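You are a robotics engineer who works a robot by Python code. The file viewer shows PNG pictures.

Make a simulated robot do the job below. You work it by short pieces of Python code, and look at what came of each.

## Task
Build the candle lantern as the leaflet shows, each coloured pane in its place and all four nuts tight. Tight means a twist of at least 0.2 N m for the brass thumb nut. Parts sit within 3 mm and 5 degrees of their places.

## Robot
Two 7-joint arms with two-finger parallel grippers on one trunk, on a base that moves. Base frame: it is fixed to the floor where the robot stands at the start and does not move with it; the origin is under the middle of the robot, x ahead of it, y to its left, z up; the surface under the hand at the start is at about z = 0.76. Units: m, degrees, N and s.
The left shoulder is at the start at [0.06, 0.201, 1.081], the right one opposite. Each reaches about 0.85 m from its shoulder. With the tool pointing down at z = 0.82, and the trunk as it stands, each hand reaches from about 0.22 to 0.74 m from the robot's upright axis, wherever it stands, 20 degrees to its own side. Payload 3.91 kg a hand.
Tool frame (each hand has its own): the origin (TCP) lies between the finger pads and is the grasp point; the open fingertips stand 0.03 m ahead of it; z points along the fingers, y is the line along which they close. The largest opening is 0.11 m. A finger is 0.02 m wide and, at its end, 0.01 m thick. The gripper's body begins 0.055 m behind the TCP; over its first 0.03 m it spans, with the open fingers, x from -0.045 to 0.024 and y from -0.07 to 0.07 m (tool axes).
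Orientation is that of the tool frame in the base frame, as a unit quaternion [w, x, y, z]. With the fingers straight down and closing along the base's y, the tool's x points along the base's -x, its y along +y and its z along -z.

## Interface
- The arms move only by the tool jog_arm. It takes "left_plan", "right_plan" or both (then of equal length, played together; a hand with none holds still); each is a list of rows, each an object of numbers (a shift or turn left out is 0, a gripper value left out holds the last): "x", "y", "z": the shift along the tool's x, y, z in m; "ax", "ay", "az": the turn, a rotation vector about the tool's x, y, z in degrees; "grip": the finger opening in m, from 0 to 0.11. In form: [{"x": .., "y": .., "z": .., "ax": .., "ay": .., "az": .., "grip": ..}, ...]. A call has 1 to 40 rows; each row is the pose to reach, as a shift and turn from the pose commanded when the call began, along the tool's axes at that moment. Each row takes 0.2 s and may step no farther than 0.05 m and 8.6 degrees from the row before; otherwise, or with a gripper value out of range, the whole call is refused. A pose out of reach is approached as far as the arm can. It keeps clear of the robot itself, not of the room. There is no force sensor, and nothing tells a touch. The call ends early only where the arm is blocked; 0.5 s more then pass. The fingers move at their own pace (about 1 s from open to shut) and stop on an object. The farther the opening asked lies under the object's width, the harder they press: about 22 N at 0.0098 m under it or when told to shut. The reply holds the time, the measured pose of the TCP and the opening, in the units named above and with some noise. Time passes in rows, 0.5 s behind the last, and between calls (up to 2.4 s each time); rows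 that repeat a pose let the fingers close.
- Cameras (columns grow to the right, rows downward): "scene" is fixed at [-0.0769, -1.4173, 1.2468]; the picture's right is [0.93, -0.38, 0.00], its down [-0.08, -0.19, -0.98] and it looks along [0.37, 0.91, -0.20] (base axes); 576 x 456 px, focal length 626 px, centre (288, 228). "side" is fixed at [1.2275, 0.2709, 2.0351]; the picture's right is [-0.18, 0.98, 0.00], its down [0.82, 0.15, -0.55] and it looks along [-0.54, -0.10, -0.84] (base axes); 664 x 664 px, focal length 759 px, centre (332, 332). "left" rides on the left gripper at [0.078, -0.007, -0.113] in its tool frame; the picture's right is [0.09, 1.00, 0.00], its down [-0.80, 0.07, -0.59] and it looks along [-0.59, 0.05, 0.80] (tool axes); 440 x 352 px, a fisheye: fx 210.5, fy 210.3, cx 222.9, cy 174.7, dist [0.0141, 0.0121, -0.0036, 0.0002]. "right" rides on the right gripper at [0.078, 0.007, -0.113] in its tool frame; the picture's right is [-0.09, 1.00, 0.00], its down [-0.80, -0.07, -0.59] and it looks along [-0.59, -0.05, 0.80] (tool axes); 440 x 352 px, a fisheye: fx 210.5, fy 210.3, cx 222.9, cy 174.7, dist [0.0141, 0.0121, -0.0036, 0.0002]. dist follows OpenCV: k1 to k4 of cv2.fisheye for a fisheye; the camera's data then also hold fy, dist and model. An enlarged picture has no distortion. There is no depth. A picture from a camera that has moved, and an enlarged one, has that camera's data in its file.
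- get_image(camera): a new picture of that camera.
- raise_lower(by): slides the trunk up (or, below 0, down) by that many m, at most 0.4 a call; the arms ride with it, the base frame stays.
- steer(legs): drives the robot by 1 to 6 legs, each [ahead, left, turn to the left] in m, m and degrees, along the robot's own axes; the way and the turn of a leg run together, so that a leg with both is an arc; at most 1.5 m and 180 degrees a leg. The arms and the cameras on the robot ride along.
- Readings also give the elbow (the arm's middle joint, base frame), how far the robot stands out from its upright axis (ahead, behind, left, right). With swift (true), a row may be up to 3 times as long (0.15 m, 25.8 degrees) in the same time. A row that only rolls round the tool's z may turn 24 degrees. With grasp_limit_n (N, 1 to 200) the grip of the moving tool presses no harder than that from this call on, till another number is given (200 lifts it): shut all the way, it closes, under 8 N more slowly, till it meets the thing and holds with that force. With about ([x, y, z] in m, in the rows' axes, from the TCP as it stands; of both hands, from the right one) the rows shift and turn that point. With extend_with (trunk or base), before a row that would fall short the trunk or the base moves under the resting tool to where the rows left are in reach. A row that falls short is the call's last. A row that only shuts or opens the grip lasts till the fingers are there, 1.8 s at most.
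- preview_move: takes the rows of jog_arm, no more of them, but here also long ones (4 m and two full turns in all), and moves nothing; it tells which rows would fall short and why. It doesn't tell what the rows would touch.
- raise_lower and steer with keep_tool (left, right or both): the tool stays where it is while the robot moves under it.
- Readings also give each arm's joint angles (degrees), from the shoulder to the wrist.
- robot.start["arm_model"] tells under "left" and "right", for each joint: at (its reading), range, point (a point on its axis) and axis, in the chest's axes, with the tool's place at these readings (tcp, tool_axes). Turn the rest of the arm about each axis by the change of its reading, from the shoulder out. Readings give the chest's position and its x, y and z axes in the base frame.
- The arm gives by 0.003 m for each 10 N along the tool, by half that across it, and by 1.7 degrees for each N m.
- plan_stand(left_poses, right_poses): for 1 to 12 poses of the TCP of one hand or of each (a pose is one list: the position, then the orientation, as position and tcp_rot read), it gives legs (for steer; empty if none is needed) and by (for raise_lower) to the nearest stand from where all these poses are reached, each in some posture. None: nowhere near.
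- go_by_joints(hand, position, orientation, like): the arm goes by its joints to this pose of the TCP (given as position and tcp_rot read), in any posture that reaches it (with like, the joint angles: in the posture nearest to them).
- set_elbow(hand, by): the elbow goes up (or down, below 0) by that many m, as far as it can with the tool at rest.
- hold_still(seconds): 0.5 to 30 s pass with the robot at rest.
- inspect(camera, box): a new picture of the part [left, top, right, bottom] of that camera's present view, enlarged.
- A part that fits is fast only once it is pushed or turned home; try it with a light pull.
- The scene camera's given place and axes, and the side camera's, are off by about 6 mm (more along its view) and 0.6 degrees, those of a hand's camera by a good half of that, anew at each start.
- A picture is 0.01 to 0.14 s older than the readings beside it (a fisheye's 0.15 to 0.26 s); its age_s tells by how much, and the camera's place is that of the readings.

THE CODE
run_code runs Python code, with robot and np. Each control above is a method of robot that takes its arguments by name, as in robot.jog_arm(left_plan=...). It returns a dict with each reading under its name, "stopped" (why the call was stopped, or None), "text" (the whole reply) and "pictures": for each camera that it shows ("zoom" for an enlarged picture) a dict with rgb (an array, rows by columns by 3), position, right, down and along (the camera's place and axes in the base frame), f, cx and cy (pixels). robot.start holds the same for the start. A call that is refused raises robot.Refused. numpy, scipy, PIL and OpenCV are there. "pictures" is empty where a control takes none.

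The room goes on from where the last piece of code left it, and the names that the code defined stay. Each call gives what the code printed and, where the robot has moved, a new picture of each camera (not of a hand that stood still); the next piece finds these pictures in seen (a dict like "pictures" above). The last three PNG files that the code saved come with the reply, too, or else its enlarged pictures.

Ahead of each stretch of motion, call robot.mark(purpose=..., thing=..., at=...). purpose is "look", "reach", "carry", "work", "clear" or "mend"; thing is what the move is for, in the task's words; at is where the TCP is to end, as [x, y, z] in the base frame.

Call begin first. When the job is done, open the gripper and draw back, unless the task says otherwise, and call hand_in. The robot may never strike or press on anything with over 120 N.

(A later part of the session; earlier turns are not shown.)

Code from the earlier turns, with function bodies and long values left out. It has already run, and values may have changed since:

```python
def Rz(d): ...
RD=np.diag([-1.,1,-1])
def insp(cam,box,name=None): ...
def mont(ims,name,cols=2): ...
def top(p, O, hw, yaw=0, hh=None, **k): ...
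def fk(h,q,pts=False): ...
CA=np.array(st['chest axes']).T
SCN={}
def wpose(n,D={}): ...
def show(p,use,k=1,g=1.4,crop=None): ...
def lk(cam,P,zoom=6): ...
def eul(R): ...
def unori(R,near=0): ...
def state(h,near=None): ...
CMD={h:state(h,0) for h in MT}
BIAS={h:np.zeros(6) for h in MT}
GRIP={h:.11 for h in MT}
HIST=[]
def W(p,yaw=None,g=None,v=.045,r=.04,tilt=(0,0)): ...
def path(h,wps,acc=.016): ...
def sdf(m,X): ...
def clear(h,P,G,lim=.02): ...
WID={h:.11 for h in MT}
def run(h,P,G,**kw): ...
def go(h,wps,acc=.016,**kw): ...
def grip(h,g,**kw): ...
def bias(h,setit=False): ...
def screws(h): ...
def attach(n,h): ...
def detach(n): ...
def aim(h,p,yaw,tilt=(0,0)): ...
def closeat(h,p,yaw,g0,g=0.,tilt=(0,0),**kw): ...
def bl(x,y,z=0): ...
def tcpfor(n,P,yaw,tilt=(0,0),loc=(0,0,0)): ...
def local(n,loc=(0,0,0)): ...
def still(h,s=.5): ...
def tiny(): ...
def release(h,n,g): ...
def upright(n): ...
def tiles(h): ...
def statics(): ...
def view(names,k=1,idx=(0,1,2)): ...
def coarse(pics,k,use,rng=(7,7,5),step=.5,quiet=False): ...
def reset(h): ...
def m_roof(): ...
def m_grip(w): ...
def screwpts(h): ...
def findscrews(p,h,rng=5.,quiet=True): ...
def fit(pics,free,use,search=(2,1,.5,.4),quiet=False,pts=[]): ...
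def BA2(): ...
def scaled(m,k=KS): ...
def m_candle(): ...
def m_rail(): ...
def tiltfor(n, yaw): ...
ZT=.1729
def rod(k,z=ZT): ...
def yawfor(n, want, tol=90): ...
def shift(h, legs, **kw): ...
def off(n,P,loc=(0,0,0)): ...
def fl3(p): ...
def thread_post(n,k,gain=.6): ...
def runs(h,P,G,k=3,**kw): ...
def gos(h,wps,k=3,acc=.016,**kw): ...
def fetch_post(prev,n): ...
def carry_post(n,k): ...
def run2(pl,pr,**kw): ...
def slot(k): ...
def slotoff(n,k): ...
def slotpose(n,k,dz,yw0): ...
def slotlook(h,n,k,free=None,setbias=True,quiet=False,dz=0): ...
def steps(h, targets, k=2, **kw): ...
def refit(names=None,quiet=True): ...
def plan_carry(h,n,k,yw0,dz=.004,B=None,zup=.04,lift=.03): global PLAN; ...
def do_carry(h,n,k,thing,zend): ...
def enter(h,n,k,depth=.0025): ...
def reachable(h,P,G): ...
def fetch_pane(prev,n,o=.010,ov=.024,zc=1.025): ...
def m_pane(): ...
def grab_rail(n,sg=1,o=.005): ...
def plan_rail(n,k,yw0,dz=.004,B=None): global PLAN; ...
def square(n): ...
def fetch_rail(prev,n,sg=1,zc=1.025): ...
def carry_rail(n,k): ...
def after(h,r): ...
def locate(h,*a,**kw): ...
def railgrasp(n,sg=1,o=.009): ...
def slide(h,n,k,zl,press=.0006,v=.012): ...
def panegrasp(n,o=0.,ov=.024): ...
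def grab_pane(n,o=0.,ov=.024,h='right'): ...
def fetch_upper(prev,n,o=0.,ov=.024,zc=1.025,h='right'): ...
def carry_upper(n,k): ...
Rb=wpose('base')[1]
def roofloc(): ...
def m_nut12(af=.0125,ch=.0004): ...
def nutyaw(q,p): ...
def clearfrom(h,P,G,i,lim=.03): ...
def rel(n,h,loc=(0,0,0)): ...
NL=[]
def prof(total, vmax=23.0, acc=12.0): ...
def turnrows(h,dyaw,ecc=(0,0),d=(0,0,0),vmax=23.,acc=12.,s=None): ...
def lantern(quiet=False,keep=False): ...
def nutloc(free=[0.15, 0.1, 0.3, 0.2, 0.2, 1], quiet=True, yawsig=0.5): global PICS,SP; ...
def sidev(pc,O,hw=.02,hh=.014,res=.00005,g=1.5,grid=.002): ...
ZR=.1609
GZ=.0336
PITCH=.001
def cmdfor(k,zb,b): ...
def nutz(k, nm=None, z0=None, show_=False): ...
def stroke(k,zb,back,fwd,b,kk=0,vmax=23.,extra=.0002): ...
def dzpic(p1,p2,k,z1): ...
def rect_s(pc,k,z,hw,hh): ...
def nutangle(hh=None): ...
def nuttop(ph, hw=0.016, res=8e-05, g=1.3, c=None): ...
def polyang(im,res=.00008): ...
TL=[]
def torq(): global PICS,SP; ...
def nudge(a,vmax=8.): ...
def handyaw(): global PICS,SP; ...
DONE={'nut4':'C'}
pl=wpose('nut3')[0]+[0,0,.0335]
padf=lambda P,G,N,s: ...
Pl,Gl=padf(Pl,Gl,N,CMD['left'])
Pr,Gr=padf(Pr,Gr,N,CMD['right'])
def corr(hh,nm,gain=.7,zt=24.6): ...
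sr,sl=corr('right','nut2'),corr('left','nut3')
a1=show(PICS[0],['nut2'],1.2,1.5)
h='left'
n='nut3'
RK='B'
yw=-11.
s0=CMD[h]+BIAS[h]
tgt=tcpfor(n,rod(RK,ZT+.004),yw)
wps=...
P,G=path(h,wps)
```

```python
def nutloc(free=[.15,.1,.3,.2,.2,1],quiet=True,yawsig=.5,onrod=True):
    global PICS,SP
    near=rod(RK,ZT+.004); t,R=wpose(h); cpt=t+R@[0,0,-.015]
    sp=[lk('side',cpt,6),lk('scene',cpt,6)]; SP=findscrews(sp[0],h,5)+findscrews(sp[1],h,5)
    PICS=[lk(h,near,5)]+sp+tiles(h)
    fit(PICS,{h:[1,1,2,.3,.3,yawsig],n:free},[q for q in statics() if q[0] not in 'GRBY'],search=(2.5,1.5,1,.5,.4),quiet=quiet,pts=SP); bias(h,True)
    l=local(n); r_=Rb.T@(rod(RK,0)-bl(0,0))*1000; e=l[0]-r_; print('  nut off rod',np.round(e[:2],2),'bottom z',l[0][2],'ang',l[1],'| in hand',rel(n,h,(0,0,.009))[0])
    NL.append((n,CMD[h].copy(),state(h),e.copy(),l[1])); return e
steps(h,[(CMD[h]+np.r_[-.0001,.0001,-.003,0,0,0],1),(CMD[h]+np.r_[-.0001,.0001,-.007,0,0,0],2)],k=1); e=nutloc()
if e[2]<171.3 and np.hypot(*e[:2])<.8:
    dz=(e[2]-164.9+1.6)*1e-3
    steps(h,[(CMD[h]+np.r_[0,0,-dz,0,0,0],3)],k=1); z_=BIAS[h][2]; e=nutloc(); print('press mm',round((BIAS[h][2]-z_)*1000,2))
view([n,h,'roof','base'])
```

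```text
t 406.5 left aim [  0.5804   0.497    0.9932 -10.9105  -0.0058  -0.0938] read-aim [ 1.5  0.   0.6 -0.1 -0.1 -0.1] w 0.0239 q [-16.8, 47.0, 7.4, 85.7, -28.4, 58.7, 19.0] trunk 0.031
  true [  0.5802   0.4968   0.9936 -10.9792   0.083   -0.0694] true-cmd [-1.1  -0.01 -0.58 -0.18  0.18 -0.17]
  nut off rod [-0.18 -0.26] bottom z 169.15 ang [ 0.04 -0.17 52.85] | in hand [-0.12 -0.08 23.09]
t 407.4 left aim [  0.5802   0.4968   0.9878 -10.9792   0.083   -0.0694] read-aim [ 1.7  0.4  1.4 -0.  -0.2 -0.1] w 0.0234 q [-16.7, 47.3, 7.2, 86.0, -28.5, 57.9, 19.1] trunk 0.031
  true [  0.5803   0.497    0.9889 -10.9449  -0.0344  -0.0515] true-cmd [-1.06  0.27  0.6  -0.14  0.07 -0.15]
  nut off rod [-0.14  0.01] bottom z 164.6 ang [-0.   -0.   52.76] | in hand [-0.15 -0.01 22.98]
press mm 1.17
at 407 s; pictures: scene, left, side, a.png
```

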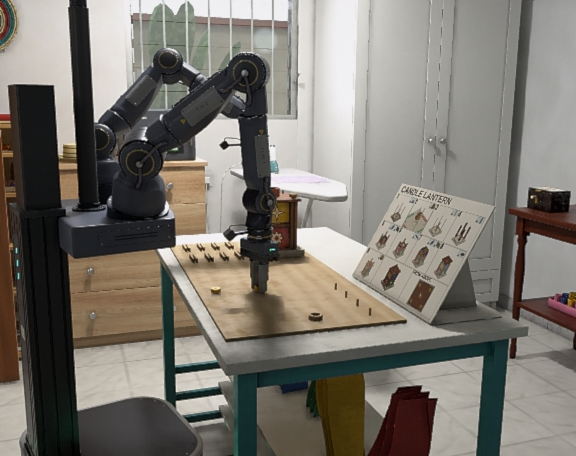

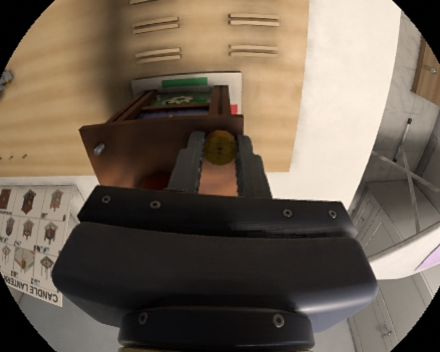

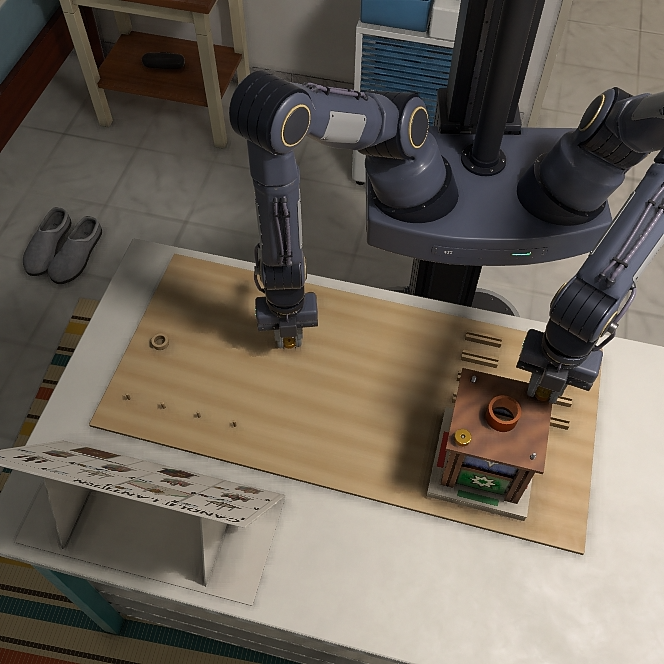

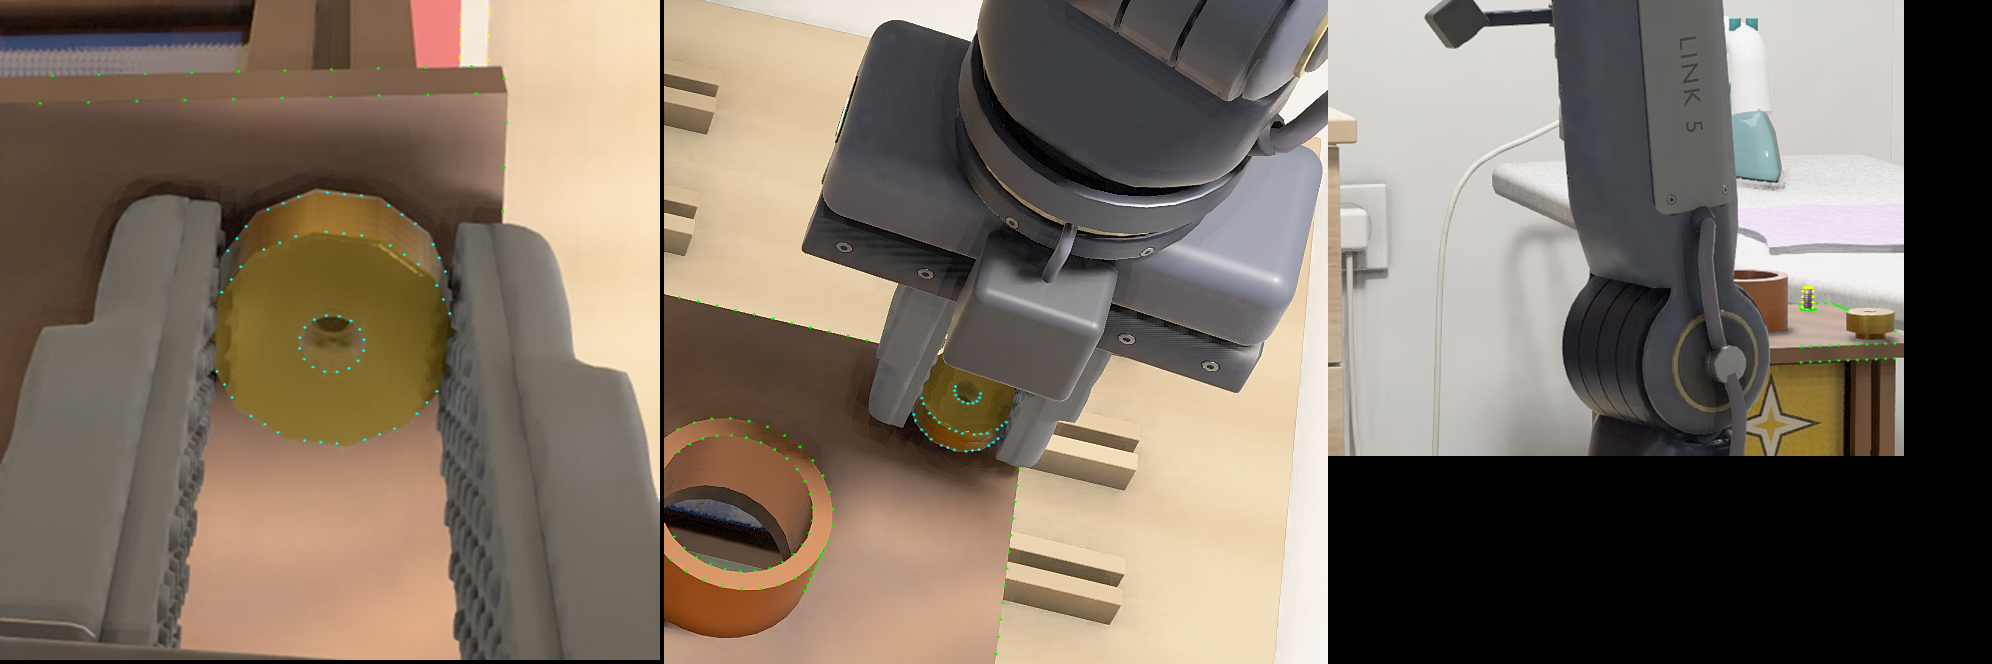

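```python
def relang():
    ph=lk(h,rod(RK,ZT+.002),6); old=dict(SCN[n])
    SCN[n].update(parent=h,t=np.array([0,0,old['t'][2] if old['parent']==h else GZ]),R=RD.T)
    fit([ph],{n:[1,1,1.5,0,0,0]},[n],search=(2,1.5,1,.5),quiet=True)
    a,c=polyang(nuttop(ph)); SCN[n]['R']=RD.T@Rz(a); fit([ph],{n:[1,1,1.5,0,0,0]},[n],search=(.8,.5,.3),quiet=True); a,c=polyang(nuttop(ph))
    print('  nut vs fingers %.1f (%.2f)'%(a,c),'in hand',np.round(SCN[n]['t']*1000,2)); return float(a),ph
a0,ph0=relang()
robot.mark(purpose='work',thing='brass thumb nut',at=fl3(state(h)[:3]-[0,0,.004]))
Pt=turnrows(h,-180,(-.1,0),(0,0,-.0004)); print(reachable(h,Pt,[0.]*len(Pt)))
runs(h,Pt,[0.]*len(Pt),k=3); a,ph=relang(); e=nutloc(); TH={n:180.}
mont([nuttop(ph0),nuttop(ph)],'b.png',2); view([n,h,'roof','base'])
```

```text
nut vs fingers -2.7 (0.40) in hand [ 0.27 -0.12 31.4 ]
True
t 410.1 left aim [   0.5804    0.497     0.9885 -190.9449   -0.0344   -0.0515] read-aim [ 0.1  0.5  0.3 -0.2 -0.2 -0. ] w 0.0232 q [4.1, 54.5, 41.1, 86.1, -54.6, 70.8, -145.2] trunk 0.031
  nut vs fingers -6.0 (0.54) in hand [ 0.95 -0.08 30.44]
  true [   0.5805    0.4969    0.9893 -190.8034   -0.2184   -0.2351] true-cmd [-0.98  0.21  1.32 -0.   -0.12 -0.34]
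  nut off rod [ 1.06 -0.18] bottom z 166.42 ang [  0.11   0.3  167.79] | in hand [ 0.95 -0.06 21.48]
at 410 s; pictures: scene, left, side, b.png, a.png
```

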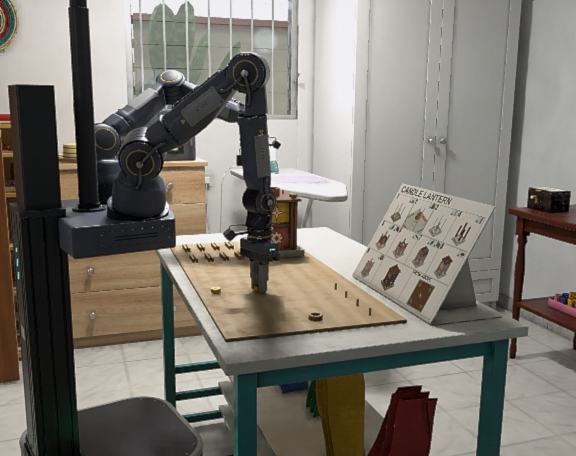

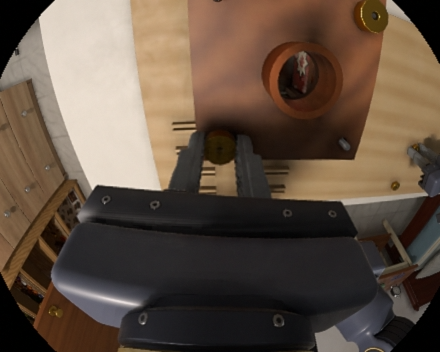

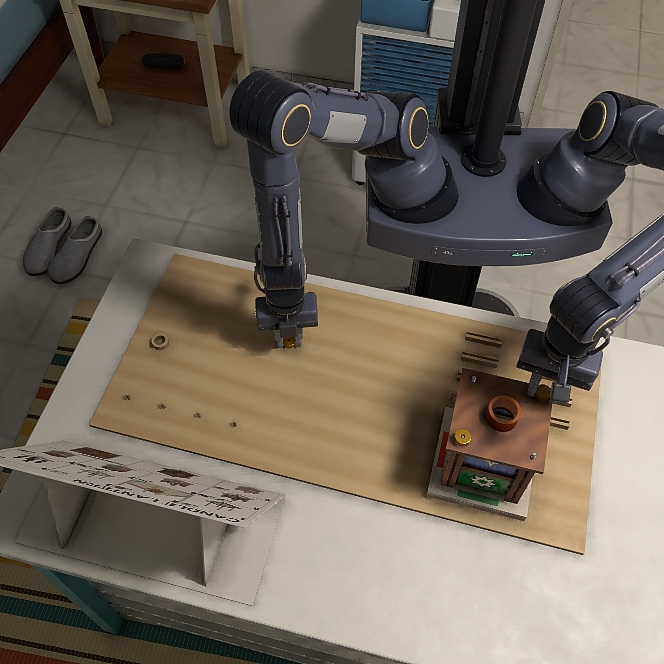

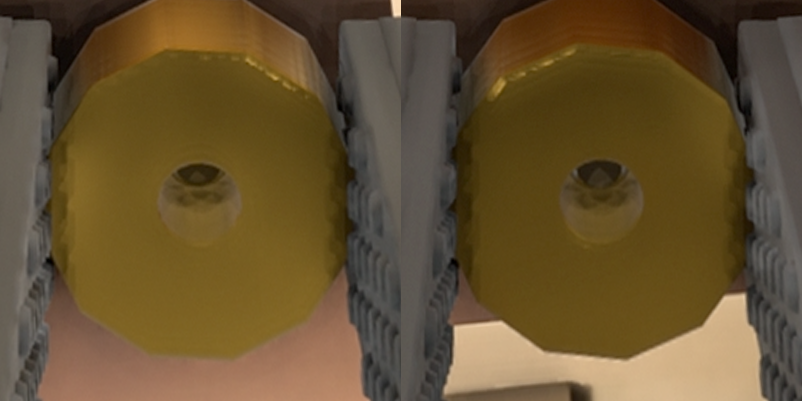

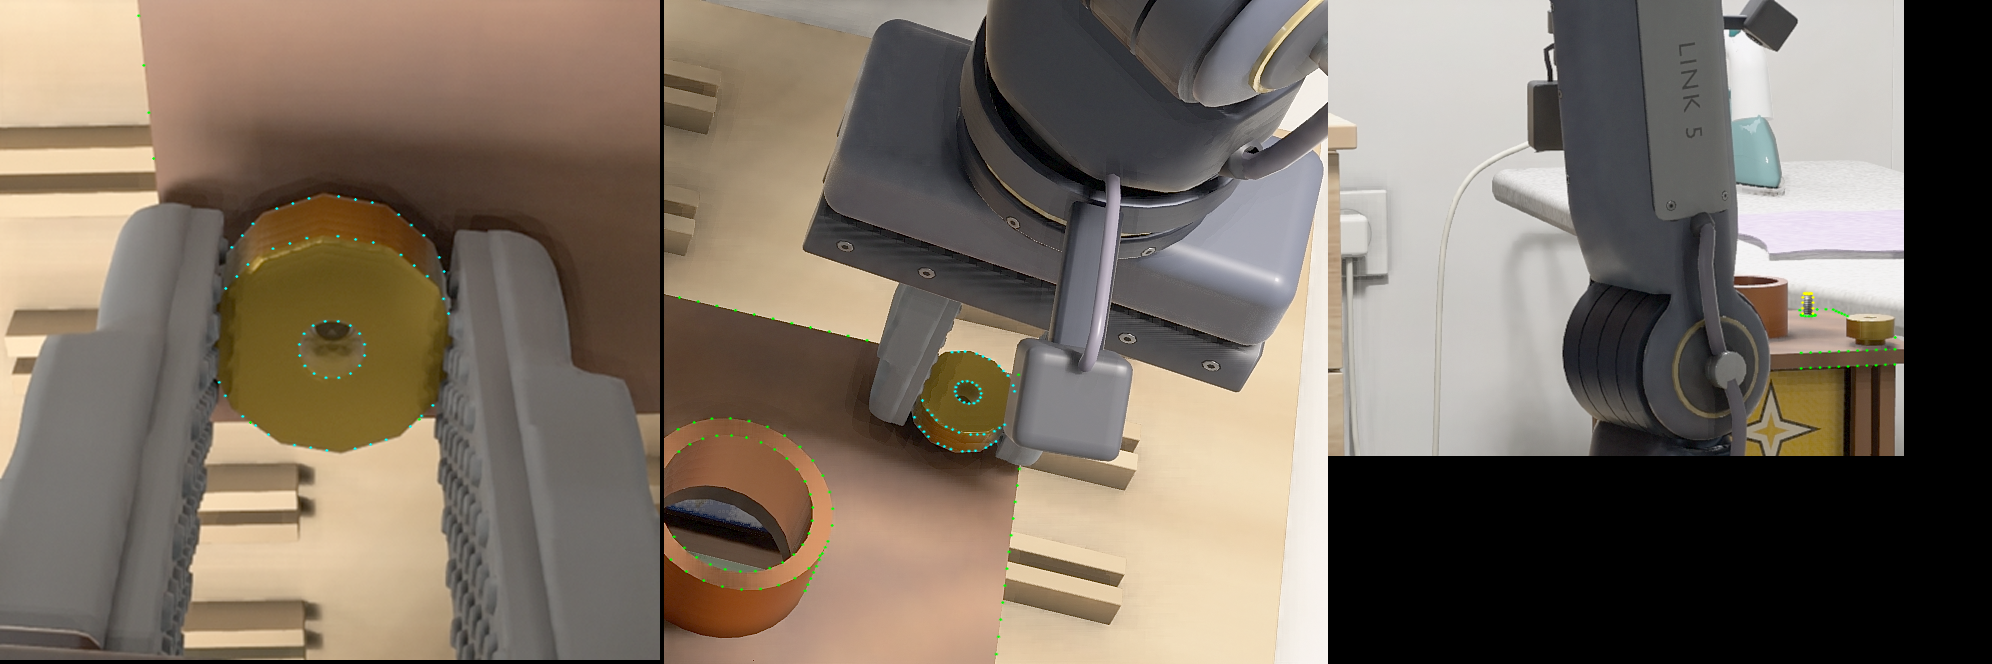

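```python
def nutz2(nm,k,z0,yaw=None,cams=('side',)):
    old=dict(SCN[nm]); y=eul(wpose(nm)[1])[2] if yaw is None else yaw
    SCN[nm].update(t=rod(k,z0),R=Rz(y),parent=None); ps=[lk(c,rod(k,ZR+.008),6) for c in cams]
    fit(ps,{nm:[0,0,1.5,0,0,2]},[nm],search=(.8,.5,.3),quiet=True); l=local(nm); print('  ',nm,l)
    if old['parent']: attach(nm,old['parent'])
    return l[0][2]*1e-3,ps[0]
nutz2('nut4','C',.1609); z,ps=nutz2(n,RK,.1644,yaw=state(h)[3]+a)
print(rel(n,h))
SB=[ps]
mont([top(lk('side',rod('C',ZR+.008),6),rod('C',.1749),.016,res=.00006,g=1.3,grid=.004),top(ps,rod(RK,.1784),.016,res=.00006,g=1.3,grid=.004)],'a.png',2)
```

```text
nut4 (array([ 55.  , -55.  , 161.39]), array([ 0.  ,  0.  , 33.85]))
   nut3 (array([-55.  ,  55.  , 164.68]), array([  0. ,   0. , 167.9]))
(array([-0.13, -0.13, 32.22]), array([ 179.86,    0.29, -174.09]))
at 410 s; pictures: a.png
```

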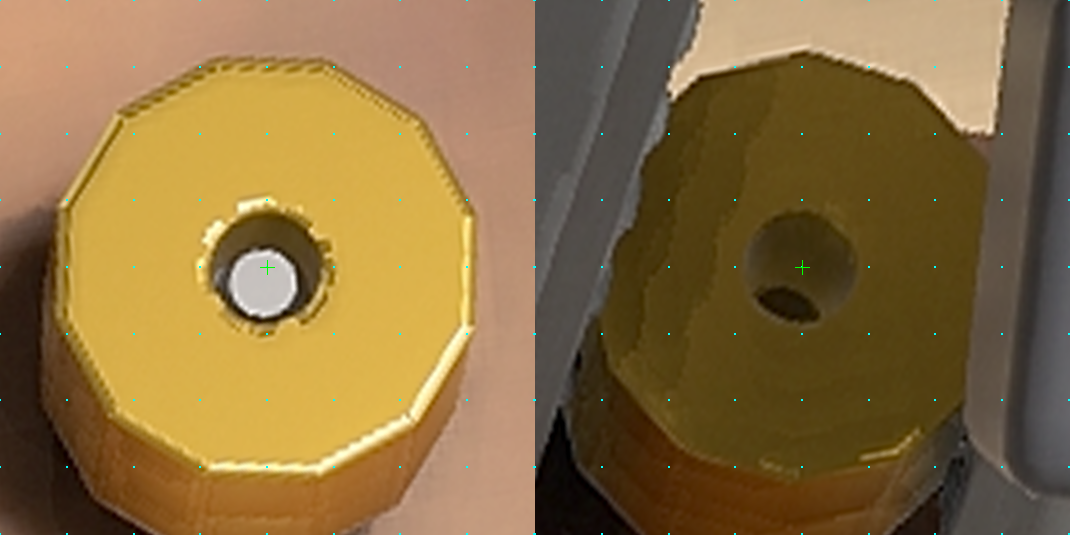

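```python
BB=(-.001,.0002,-.0002)
def dostroke(back,fwd,b,kk=0,vmax=23.):
    zb=.1649-TH[n]/360*PITCH; P,G=stroke(RK,zb,back,fwd,b,kk=kk,vmax=vmax); assert len(P)<=40
    run(h,P,G); TH[n]+=fwd; return .1649-TH[n]/360*PITCH
ze=dostroke(324,324,BB); a,ph=relang(); z,ps=nutz2(n,RK,ze+.0004,yaw=CMD[h][3]+a); print('expected',ze); SB.append(ps)
l=lantern(quiet=True)
mont([top(q,rod(RK,.1784),.016,res=.00006,g=1.3,grid=.004) for q in SB[-2:]]+[nuttop(ph,res=.00006)],'a.png',3)
```

```text
t 418.5 left aim [   0.5806    0.497     0.9908 -190.8034   -0.2184   -0.2351] read-aim [ 0.3  1.5 -1.4 -0.3  0.1  0.4] w 0.0232 q [4.4, 54.8, 41.7, 85.9, -54.8, 71.4, -145.2] trunk 0.031
  nut vs fingers 6.1 (0.57) in hand [ 1.05 -0.07 32.09]
   nut3 (array([-55.  ,  55.  , 163.97]), array([  0. ,   0. , 179.9]))
expected 0.16349999999999998
  moved {'base': (array([-0.09, -0.01, -0.02]), array([-0.02,  0.03,  0.13])), 'roof': (array([ 0.01, -0.01,  0.02]), array([0.06, 0.02, 0.02]))}
at 419 s; pictures: scene, side, a.png
```

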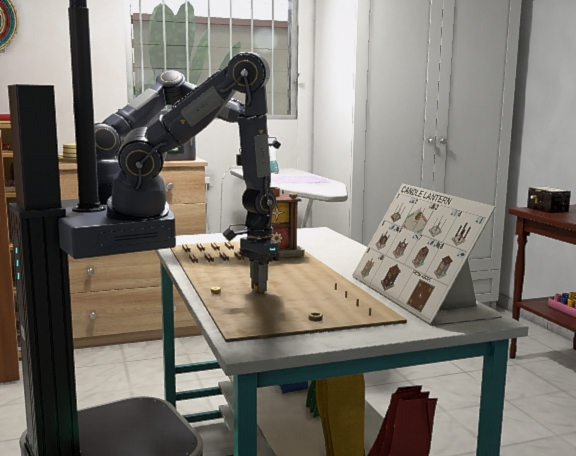

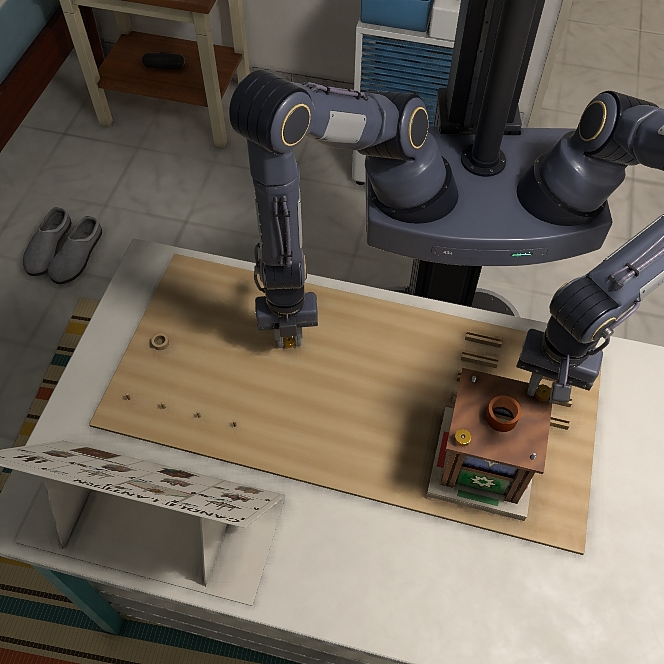

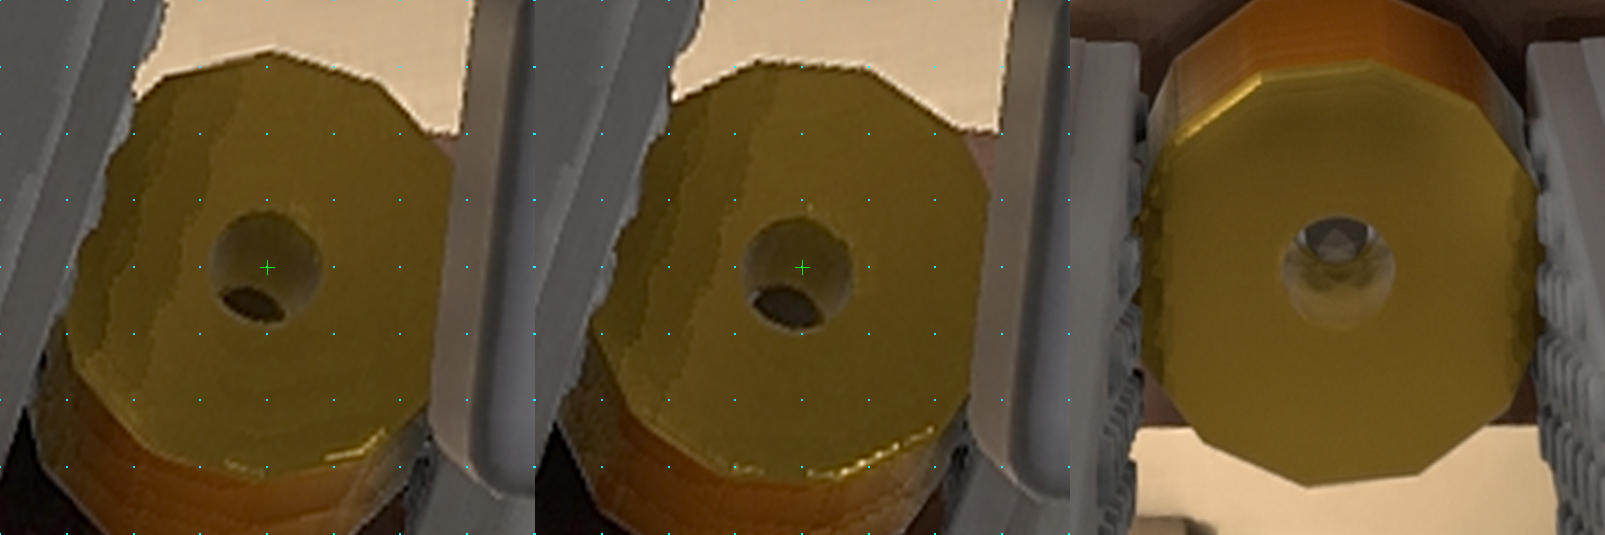

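```python
TH[n]-=6
for i in range(2):
    ze=dostroke(330,330,BB); a,ph=relang(); z,ps=nutz2(n,RK,ze+.0004,yaw=CMD[h][3]+a); print('expected',ze,'turned',TH[n],'read-cmd yaw',round(HIST[-1]['rd'][3]-CMD[h][3],2)); SB.append(ps)
    if abs(z-.0004-ze)>.0005: break
mont([top(q,rod(RK,.1764),.016,res=.00006,g=1.3,grid=.004) for q in SB[-2:]]+[nuttop(ph,res=.00006)],'a.png',3)
```

```text
t 427.0 left aim [   0.5806    0.497     0.9899 -190.8034   -0.2184   -0.2351] read-aim [ 0.2  0.4 -0.9 -0.3  0.1  0. ] w 0.0247 q [5.0, 55.4, 42.7, 86.0, -56.0, 71.5, -144.7] trunk 0.031
  nut vs fingers 8.5 (0.55) in hand [ 0.09 -0.08 32.19]
   nut3 (array([-55.  ,  55.  , 162.88]), array([   0. ,    0. , -177.9]))
expected 0.1626 turned 828.0 read-cmd yaw -0.34
t 435.5 left aim [   0.5806    0.497     0.989  -190.8034   -0.2184   -0.2351] read-aim [ 0.1  0.5 -1.9 -0.3  0.1  0.1] w 0.0248 q [5.0, 55.4, 42.8, 86.0, -56.1, 71.7, -144.6] trunk 0.031
  nut vs fingers 7.8 (0.54) in hand [ 0.48 -0.07 31.89]
   nut3 (array([-55.  ,  55.  , 162.16]), array([   0.  ,    0.  , -178.32]))
expected 0.16168333333333332 turned 1158.0 read-cmd yaw -0.34
at 435 s; pictures: scene, side, a.png
```

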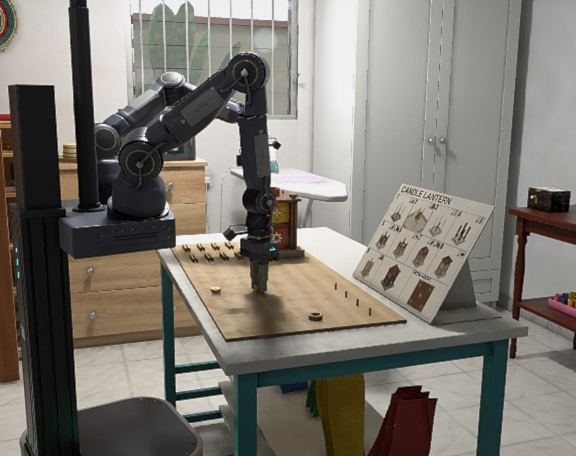

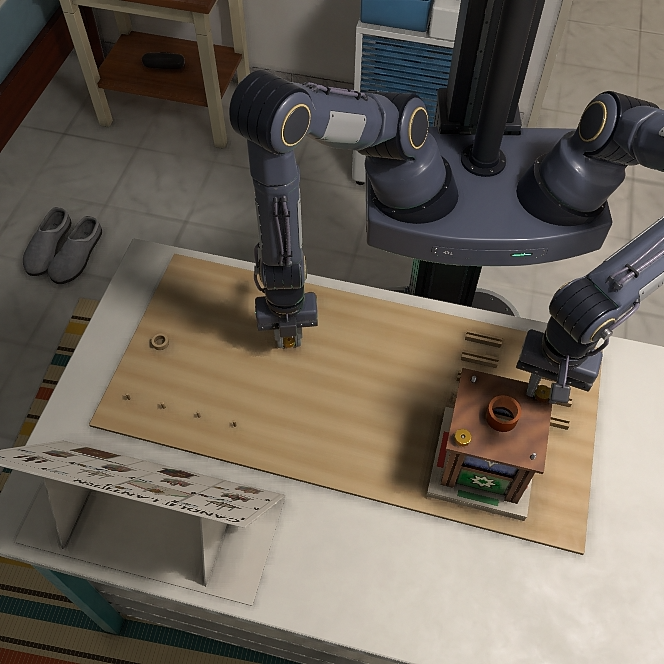

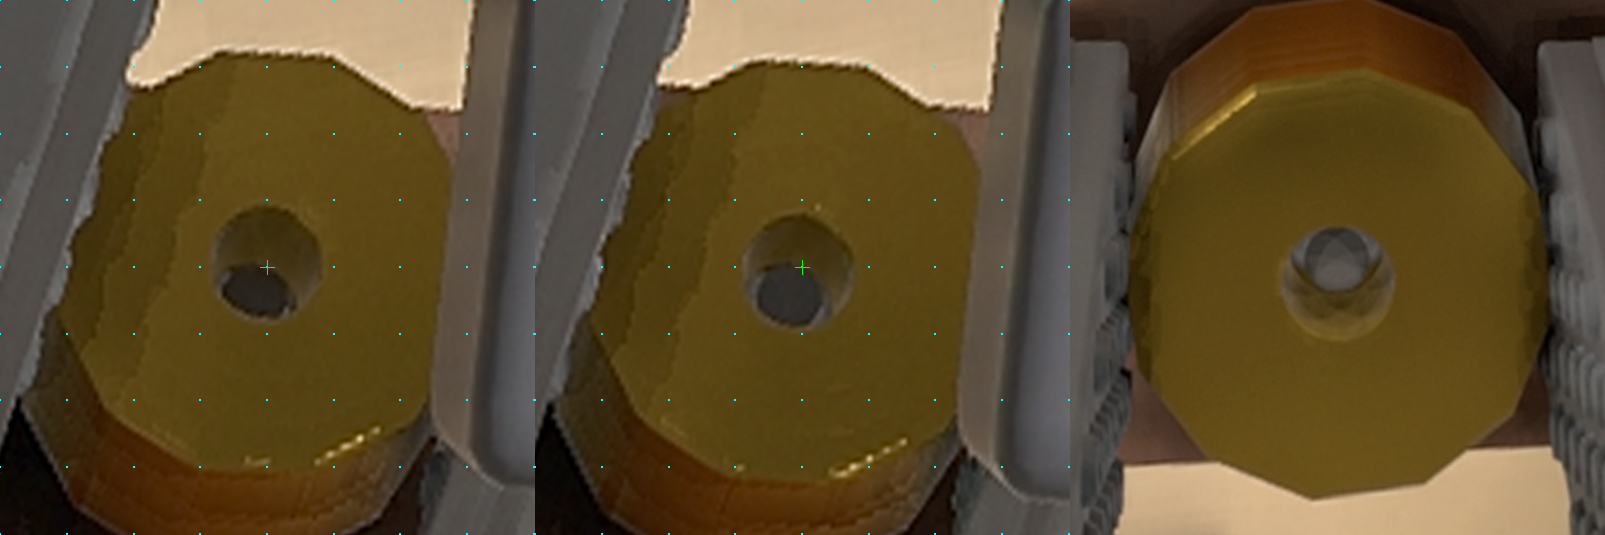

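```python
def lastrows(total,slow=70.,vs=9.):
    v=[8.,19.]
    while sum(v)+23+14<=total-slow: v.append(23.)
    v.append(14.)
    rest=total-sum(v); m=max(int(np.ceil(rest/vs)),1); tail=np.ones(m+1); tail[-1]=.4; v+=list(tail/tail.sum()*rest)
    s=CMD[h].copy(); return [s+np.r_[0,0,-a/360*PITCH,-a,0,0] for a in np.cumsum(v)]
def handyaw(b=(0,-.0003,.0006)):
    global PICS,SP
    SCN[n].update(t=rod(RK,.1609),R=Rz(0),parent=None)
    SCN[h]['t']=CMD[h][:3]+np.array(b)
    near=rod(RK,ZT); t,R=wpose(h); cpt=t+R@[0,0,-.015]
    sp=[lk('side',cpt,6),lk('scene',cpt,6)]; SP=findscrews(sp[0],h,5)+findscrews(sp[1],h,5)
    PICS=[lk(h,near,5)]+sp+tiles(h)+[insp(h,q) for q in([20,100,166,246],[280,100,426,246])]
    fit(PICS,{h:[1,1,2,.3,.3,1.]},[q for q in statics() if q!=n and q[0] not in 'GRBY'],search=(2,1.5,1,.5,.4),quiet=True,pts=SP)
    st=state(h); ph=lk(h,rod(RK,ZT+.002),6); a,c=polyang(nuttop(ph,c=rod(RK,.1747))); SCN[n]['R']=Rz(st[3]+a)
    gv=st[3]-CMD[h][3]; rd=HIST[-1]['rd'][3]-CMD[h][3]
    print('  cmd yaw %.1f give vision %.2f reading %.2f | nut vs fingers %.1f (%.2f) nut abs %.1f | pos'%(CMD[h][3],gv,rd,a,c,(st[3]+a)%30),np.round((st-CMD[h])[:3]*1000,2),np.round(st[4:],2),'w',WID[h])
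    TL.append((n,CMD[h][3],gv,rd,a)); return gv,a,ph
dostroke(337.8,0,BB)
Pt=lastrows(1440-TH[n]); print(np.round([p_[3] for p_ in Pt])); runs(h,Pt,[0.]*len(Pt),k=2); TH[n]=1440.
gv,a,ph=handyaw(BB)
mont([show(PICS[0],[n,'roof','base'],1,1.5),show(PICS[3],['roof','base'],1,1.5),nuttop(ph,c=rod(RK,.1747))],'a.png',3)
```

```text
t 441.2 left aim [  0.5806   0.497    0.9892 146.9966  -0.2184  -0.2351] read-aim [-0.1  0.5 -1.7  0.1  0.3  0.1] w 0.0241 q [-40.1, 50.7, -29.2, 86.1, 3.9, 53.8, 154.3] trunk 0.031
[ 139.  120.   97.   74.   51.   28.    5.  -18.  -41.  -55.  -64.  -72.  -81.  -89.  -98. -106. -115. -123. -132. -135.]
t 446.1 left aim [   0.5806    0.497     0.9884 -135.0034   -0.2184   -0.2351] read-aim [-0.3  0.3 -1.7 -0.1 -0.1  0.2] w 0.0232 q [-0.3, 52.0, 33.1, 86.2, -48.5, 66.7, -92.5] trunk 0.031
  cmd yaw -135.0 give vision -0.05 reading -0.08 | nut vs fingers 6.6 (0.69) nut abs 21.5 | pos [-1.02  0.42  0.73] [-0.35 -0.11] w 0.0232
at 446 s; pictures: scene, left, side, a.png
```

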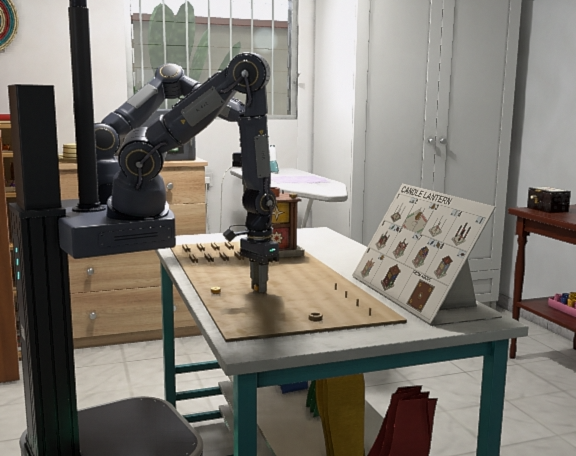

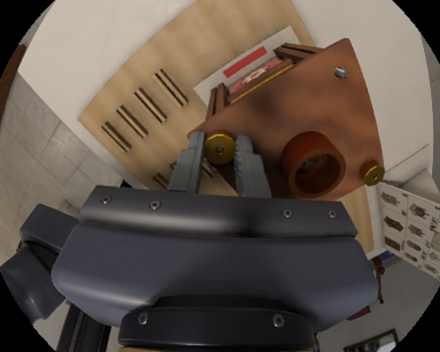

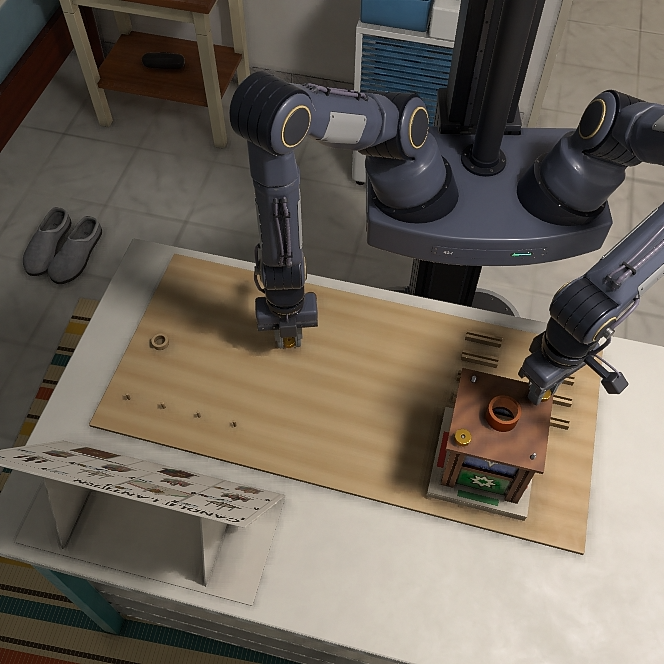

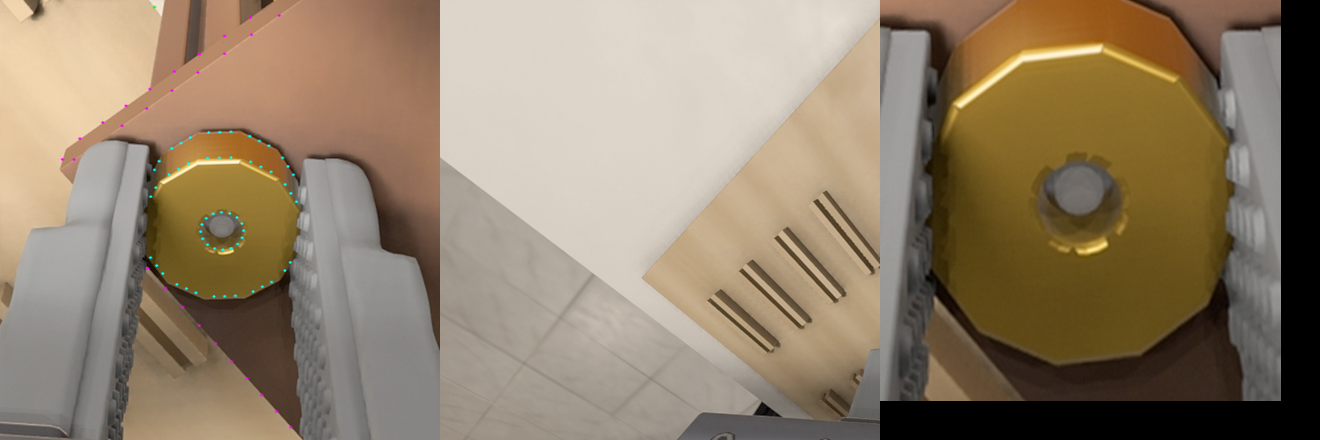

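```python
def nudge(a,b,vmax=8.):
    Pt=turnrows(h,-a,(0,0),(0,0,-a/360*PITCH),vmax=vmax,acc=6.); runs(h,Pt,[GRIP[h]]*len(Pt),k=2); TH[n]+=a; return handyaw(b)
a0=a
for i in range(3):
    gv,a,ph=nudge(15,BB)
    if gv>.45 or abs(a-a0)>2: break
mont([show(PICS[0],[n,'roof','base'],1,1.5),nuttop(ph,c=rod(RK,.1747))],'a.png',2)
```

```text
t 447.1 left aim [   0.5806    0.497     0.9883 -150.0034   -0.2184   -0.2351] read-aim [-0.3  0.4 -1.7  0.  -0.2  0.4] w 0.0232 q [1.1, 52.9, 35.5, 85.9, -50.2, 68.0, -106.6] trunk 0.031
  cmd yaw -150.0 give vision 0.65 reading 0.02 | nut vs fingers 6.5 (0.62) nut abs 7.2 | pos [-0.95  0.37  0.75] [-0.36 -0.  ] w 0.0232
at 447 s; pictures: scene, left, side, a.png
```

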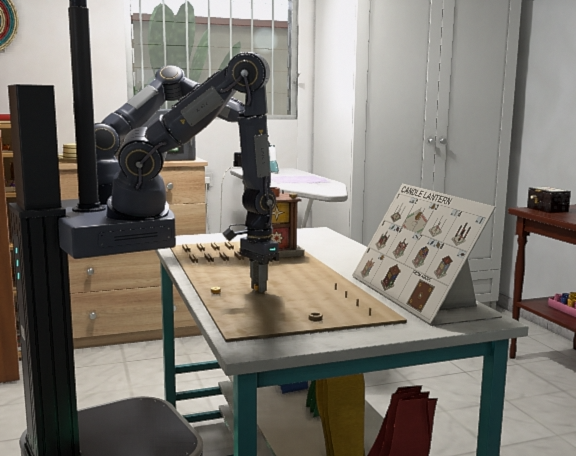

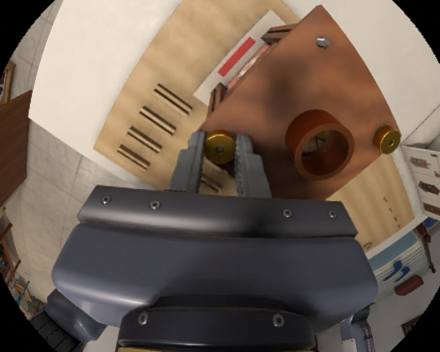

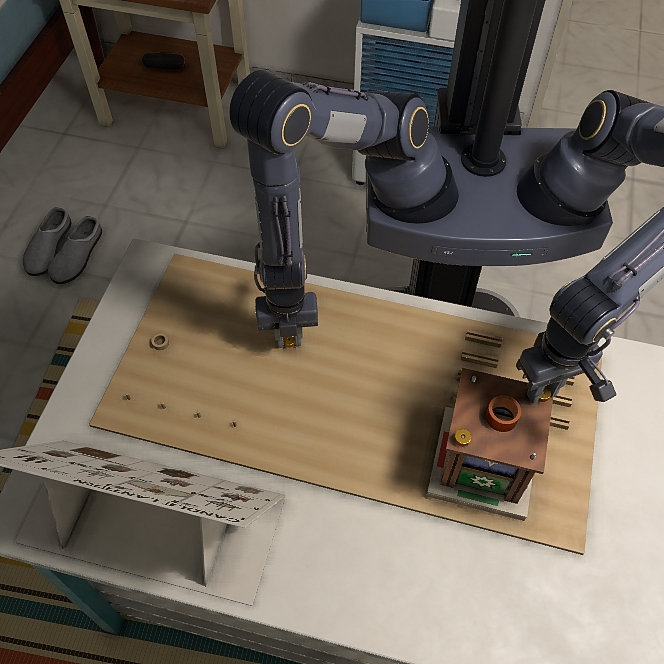

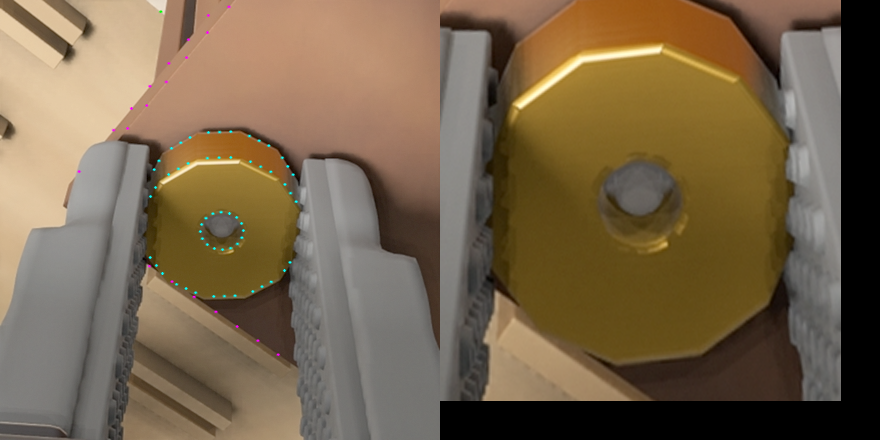

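```python
def fkyaw(x):
    t,R=fk(x['h'],x['q']); Rw=Rz(9.5)@CA@R; return round(unori(Rw,x['cmd'][3])[0]-x['cmd'][3],2)
for x in HIST[-26:]: print(x['t'],x['h'],'cmd',round(x['cmd'][3],1),'read',round(x['rd'][3]-x['cmd'][3],2),'fk',fkyaw(x))
ps=[insp(h,b) for b in([270,90,380,200],[300,0,410,110],[190,10,300,120],[340,90,440,190])]
fit(PICS+ps,{h:[1,1,2,.3,.3,1.]},[q for q in statics() if q!=n and q[0] not in 'GRBY'],search=(1.5,1,.5,.4),quiet=False,pts=SP); print(state(h)[3]-CMD[h][3])
mont([show(q,['roof','base','nut4'],1,1.6) for q in ps],'a.png',4)
```

```text
370.3 right cmd -134.9 read -0.07 fk -0.18
378.8 right cmd -134.9 read -0.18 fk -0.13
385.0 right cmd 22.8 read -0.07 fk -0.1
386.3 right cmd 2.8 read 0.18 fk 0.14
387.5 right cmd -7.2 read -0.14 fk -0.24
388.5 right cmd -22.2 read 0.05 fk 0.03
389.6 right cmd -37.2 read 0.11 fk 0.25
390.6 right cmd -37.2 read -0.36 fk -0.31
391.9 right cmd -54.7 read -0.32 fk -0.46
392.9 right cmd -54.7 read -0.32 fk -0.38
394.0 right cmd -61.7 read 0.37 fk 0.38
395.1 right cmd -61.7 read -0.3 fk -0.25
400.3 right cmd 16.4 read -0.14 fk -0.1
400.3 left cmd -56.8 read -0.06 fk 0.04
401.4 right cmd 16.4 read -0.14 fk -0.07
401.4 left cmd -56.8 read -0.06 fk -0.09
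405.5 left cmd -10.8 read -0.11 fk -0.16
406.5 left cmd -10.8 read -0.22 fk -0.23
407.4 left cmd -10.8 read -0.22 fk -0.16
410.1 left cmd -190.8 read -0.34 fk -0.28
418.5 left cmd -190.8 read -0.34 fk -0.33
427.0 left cmd -190.8 read -0.34 fk -0.44
435.5 left cmd -190.8 read -0.34 fk -0.42
441.2 left cmd 147.0 read 0.12 fk 0.03
446.1 left cmd -135.0 read -0.08 fk -0.1
447.1 left cmd -150.0 read 0.02 fk -0.01
 fit left [-0.01 -0.03 -0.04  0.01 -0.01  0.  ] sd [0.04 0.04 0.04 0.01 0.02 0.02]
   left/post3:182,0.14 left/roof:553,0.05 left/base:264,0.13 left/post4:259,0.18 left/rail4:72,0.27 left/nut4:240,0.25
0.6510981198993022
at 447 s; pictures: a.png
```

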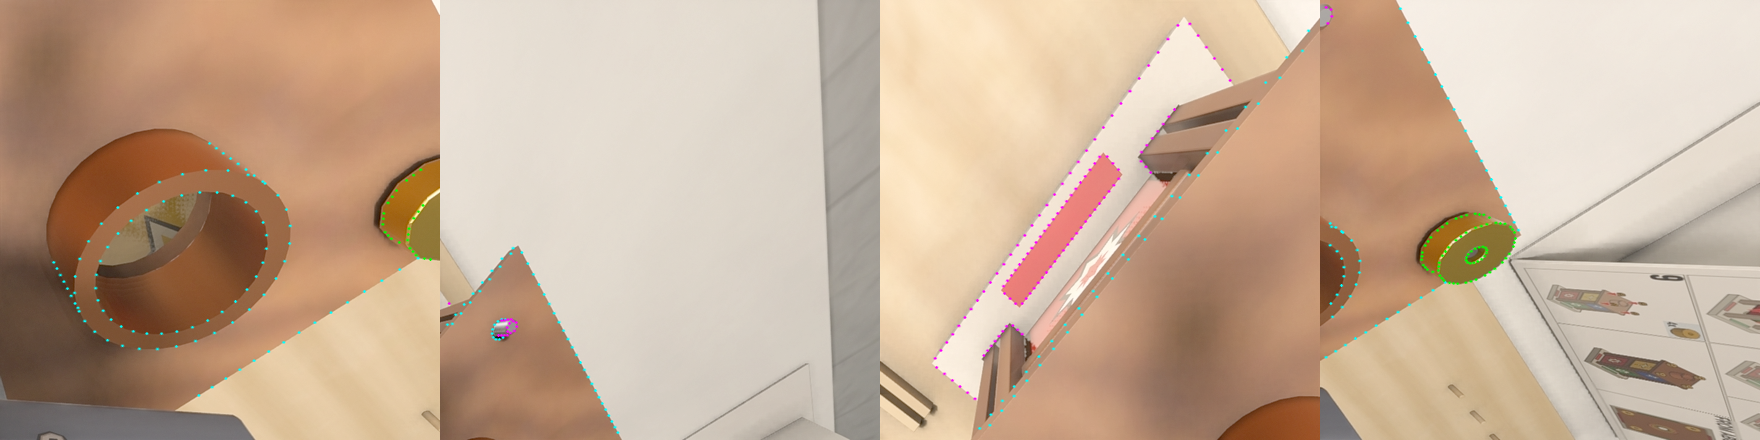

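```python
def nudge(a,b,vmax=8.):
    Pt=turnrows(h,-a,(0,0),(0,0,-a/360*PITCH),vmax=vmax,acc=6.); runs(h,Pt,[GRIP[h]]*len(Pt),k=3); TH[n]+=a; r=handyaw(b); print('  fk',fkyaw(HIST[-1]),'turned',TH[n],'age',PICS[0].get('age_s')); return r
gv,a,ph=nudge(18,BB)
mont([show(PICS[0],[n,'roof','base'],1,1.5),nuttop(ph,c=rod(RK,.1747))],'a.png',2)
```

```text
t 449.0 left aim [   0.5806    0.497     0.9883 -168.0034   -0.2184   -0.2351] read-aim [-0.3  0.4 -1.7  0.3 -0.   0.2] w 0.0236 q [3.1, 54.1, 39.3, 86.1, -53.4, 69.9, -122.5] trunk 0.031
  cmd yaw -168.0 give vision 0.39 reading 0.29 | nut vs fingers 9.4 (0.69) nut abs 21.8 | pos [-0.97  0.17  0.73] [-0.1  -0.26] w 0.0236
  fk 0.17 turned 1473.0 age 0.25
at 449 s; pictures: scene, left, side, a.png
```

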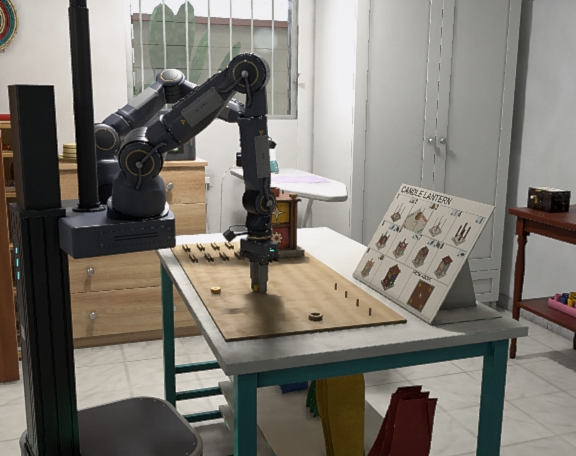

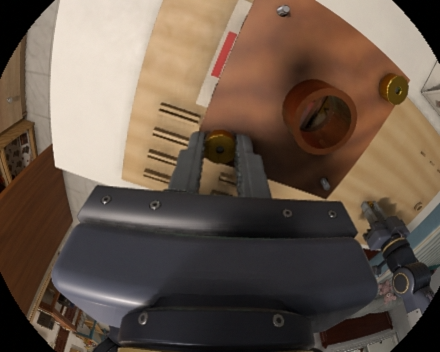

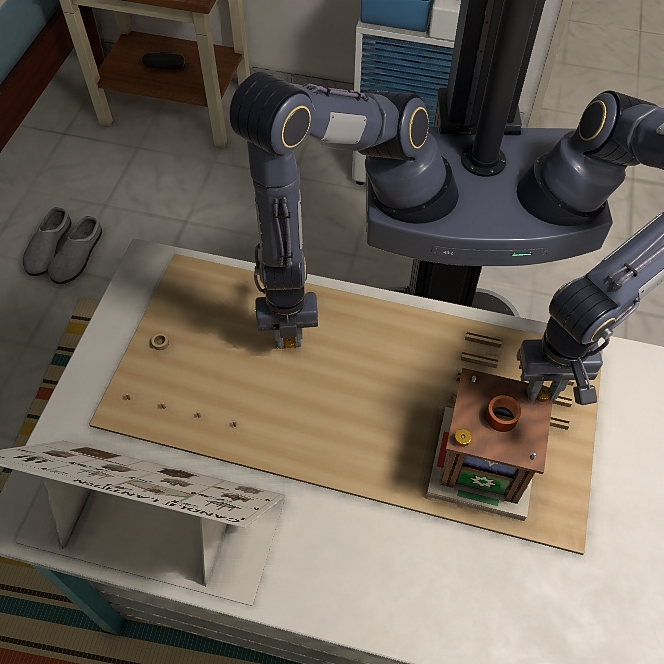

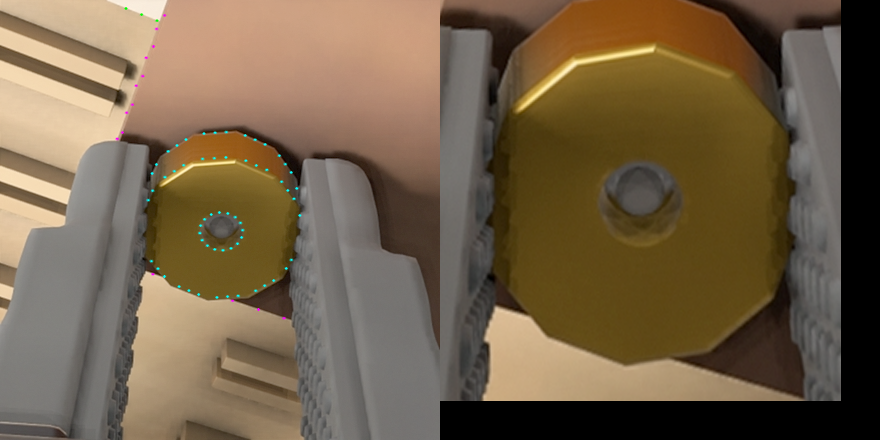

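```python
robot.mark(purpose='clear',thing='brass thumb nut',at=fl3(CMD[h][:3]+[0,0,.035]))
run(h,[CMD[h].copy()]*2,[.04]*2); gv2,a,ph=handyaw(BB); print('fk',fkyaw(HIST[-1]),'spring-back vision',round(gv-gv2,2),'reading',round(HIST[-2]['rd'][3]-HIST[-1]['rd'][3],2))
z,ps=nutz2(n,RK,.1613); DONE[n]=RK
l=lantern(quiet=True); tiny()
```

```text
t 450.2 left aim [   0.5806    0.497     0.9883 -168.0034   -0.2184   -0.2351] read-aim [ 0.6 -1.3 -3.2 -0.1  0.   0.1] w 0.0404 q [3.1, 54.2, 39.4, 86.1, -53.4, 69.7, -122.7] trunk 0.031
  cmd yaw -168.0 give vision -0.05 reading -0.07 | nut vs fingers 9.5 (0.72) nut abs 21.4 | pos [-1.14 -0.77 -0.58] [-0.17 -0.03] w 0.0404
fk -0.12 spring-back vision 0.44 reading 0.35
   nut3 (array([-55.  ,  55.  , 161.62]), array([   0.  ,    0.  , -153.74]))
  moved {'base': (array([-0.14,  0.01, -0.01]), array([-0.01,  0.03,  0.15])), 'roof': (array([-0.07,  0.02, -0.06]), array([0.  , 0.  , 0.05]))}
at 450 s; pictures: scene, left, side, a.png
```

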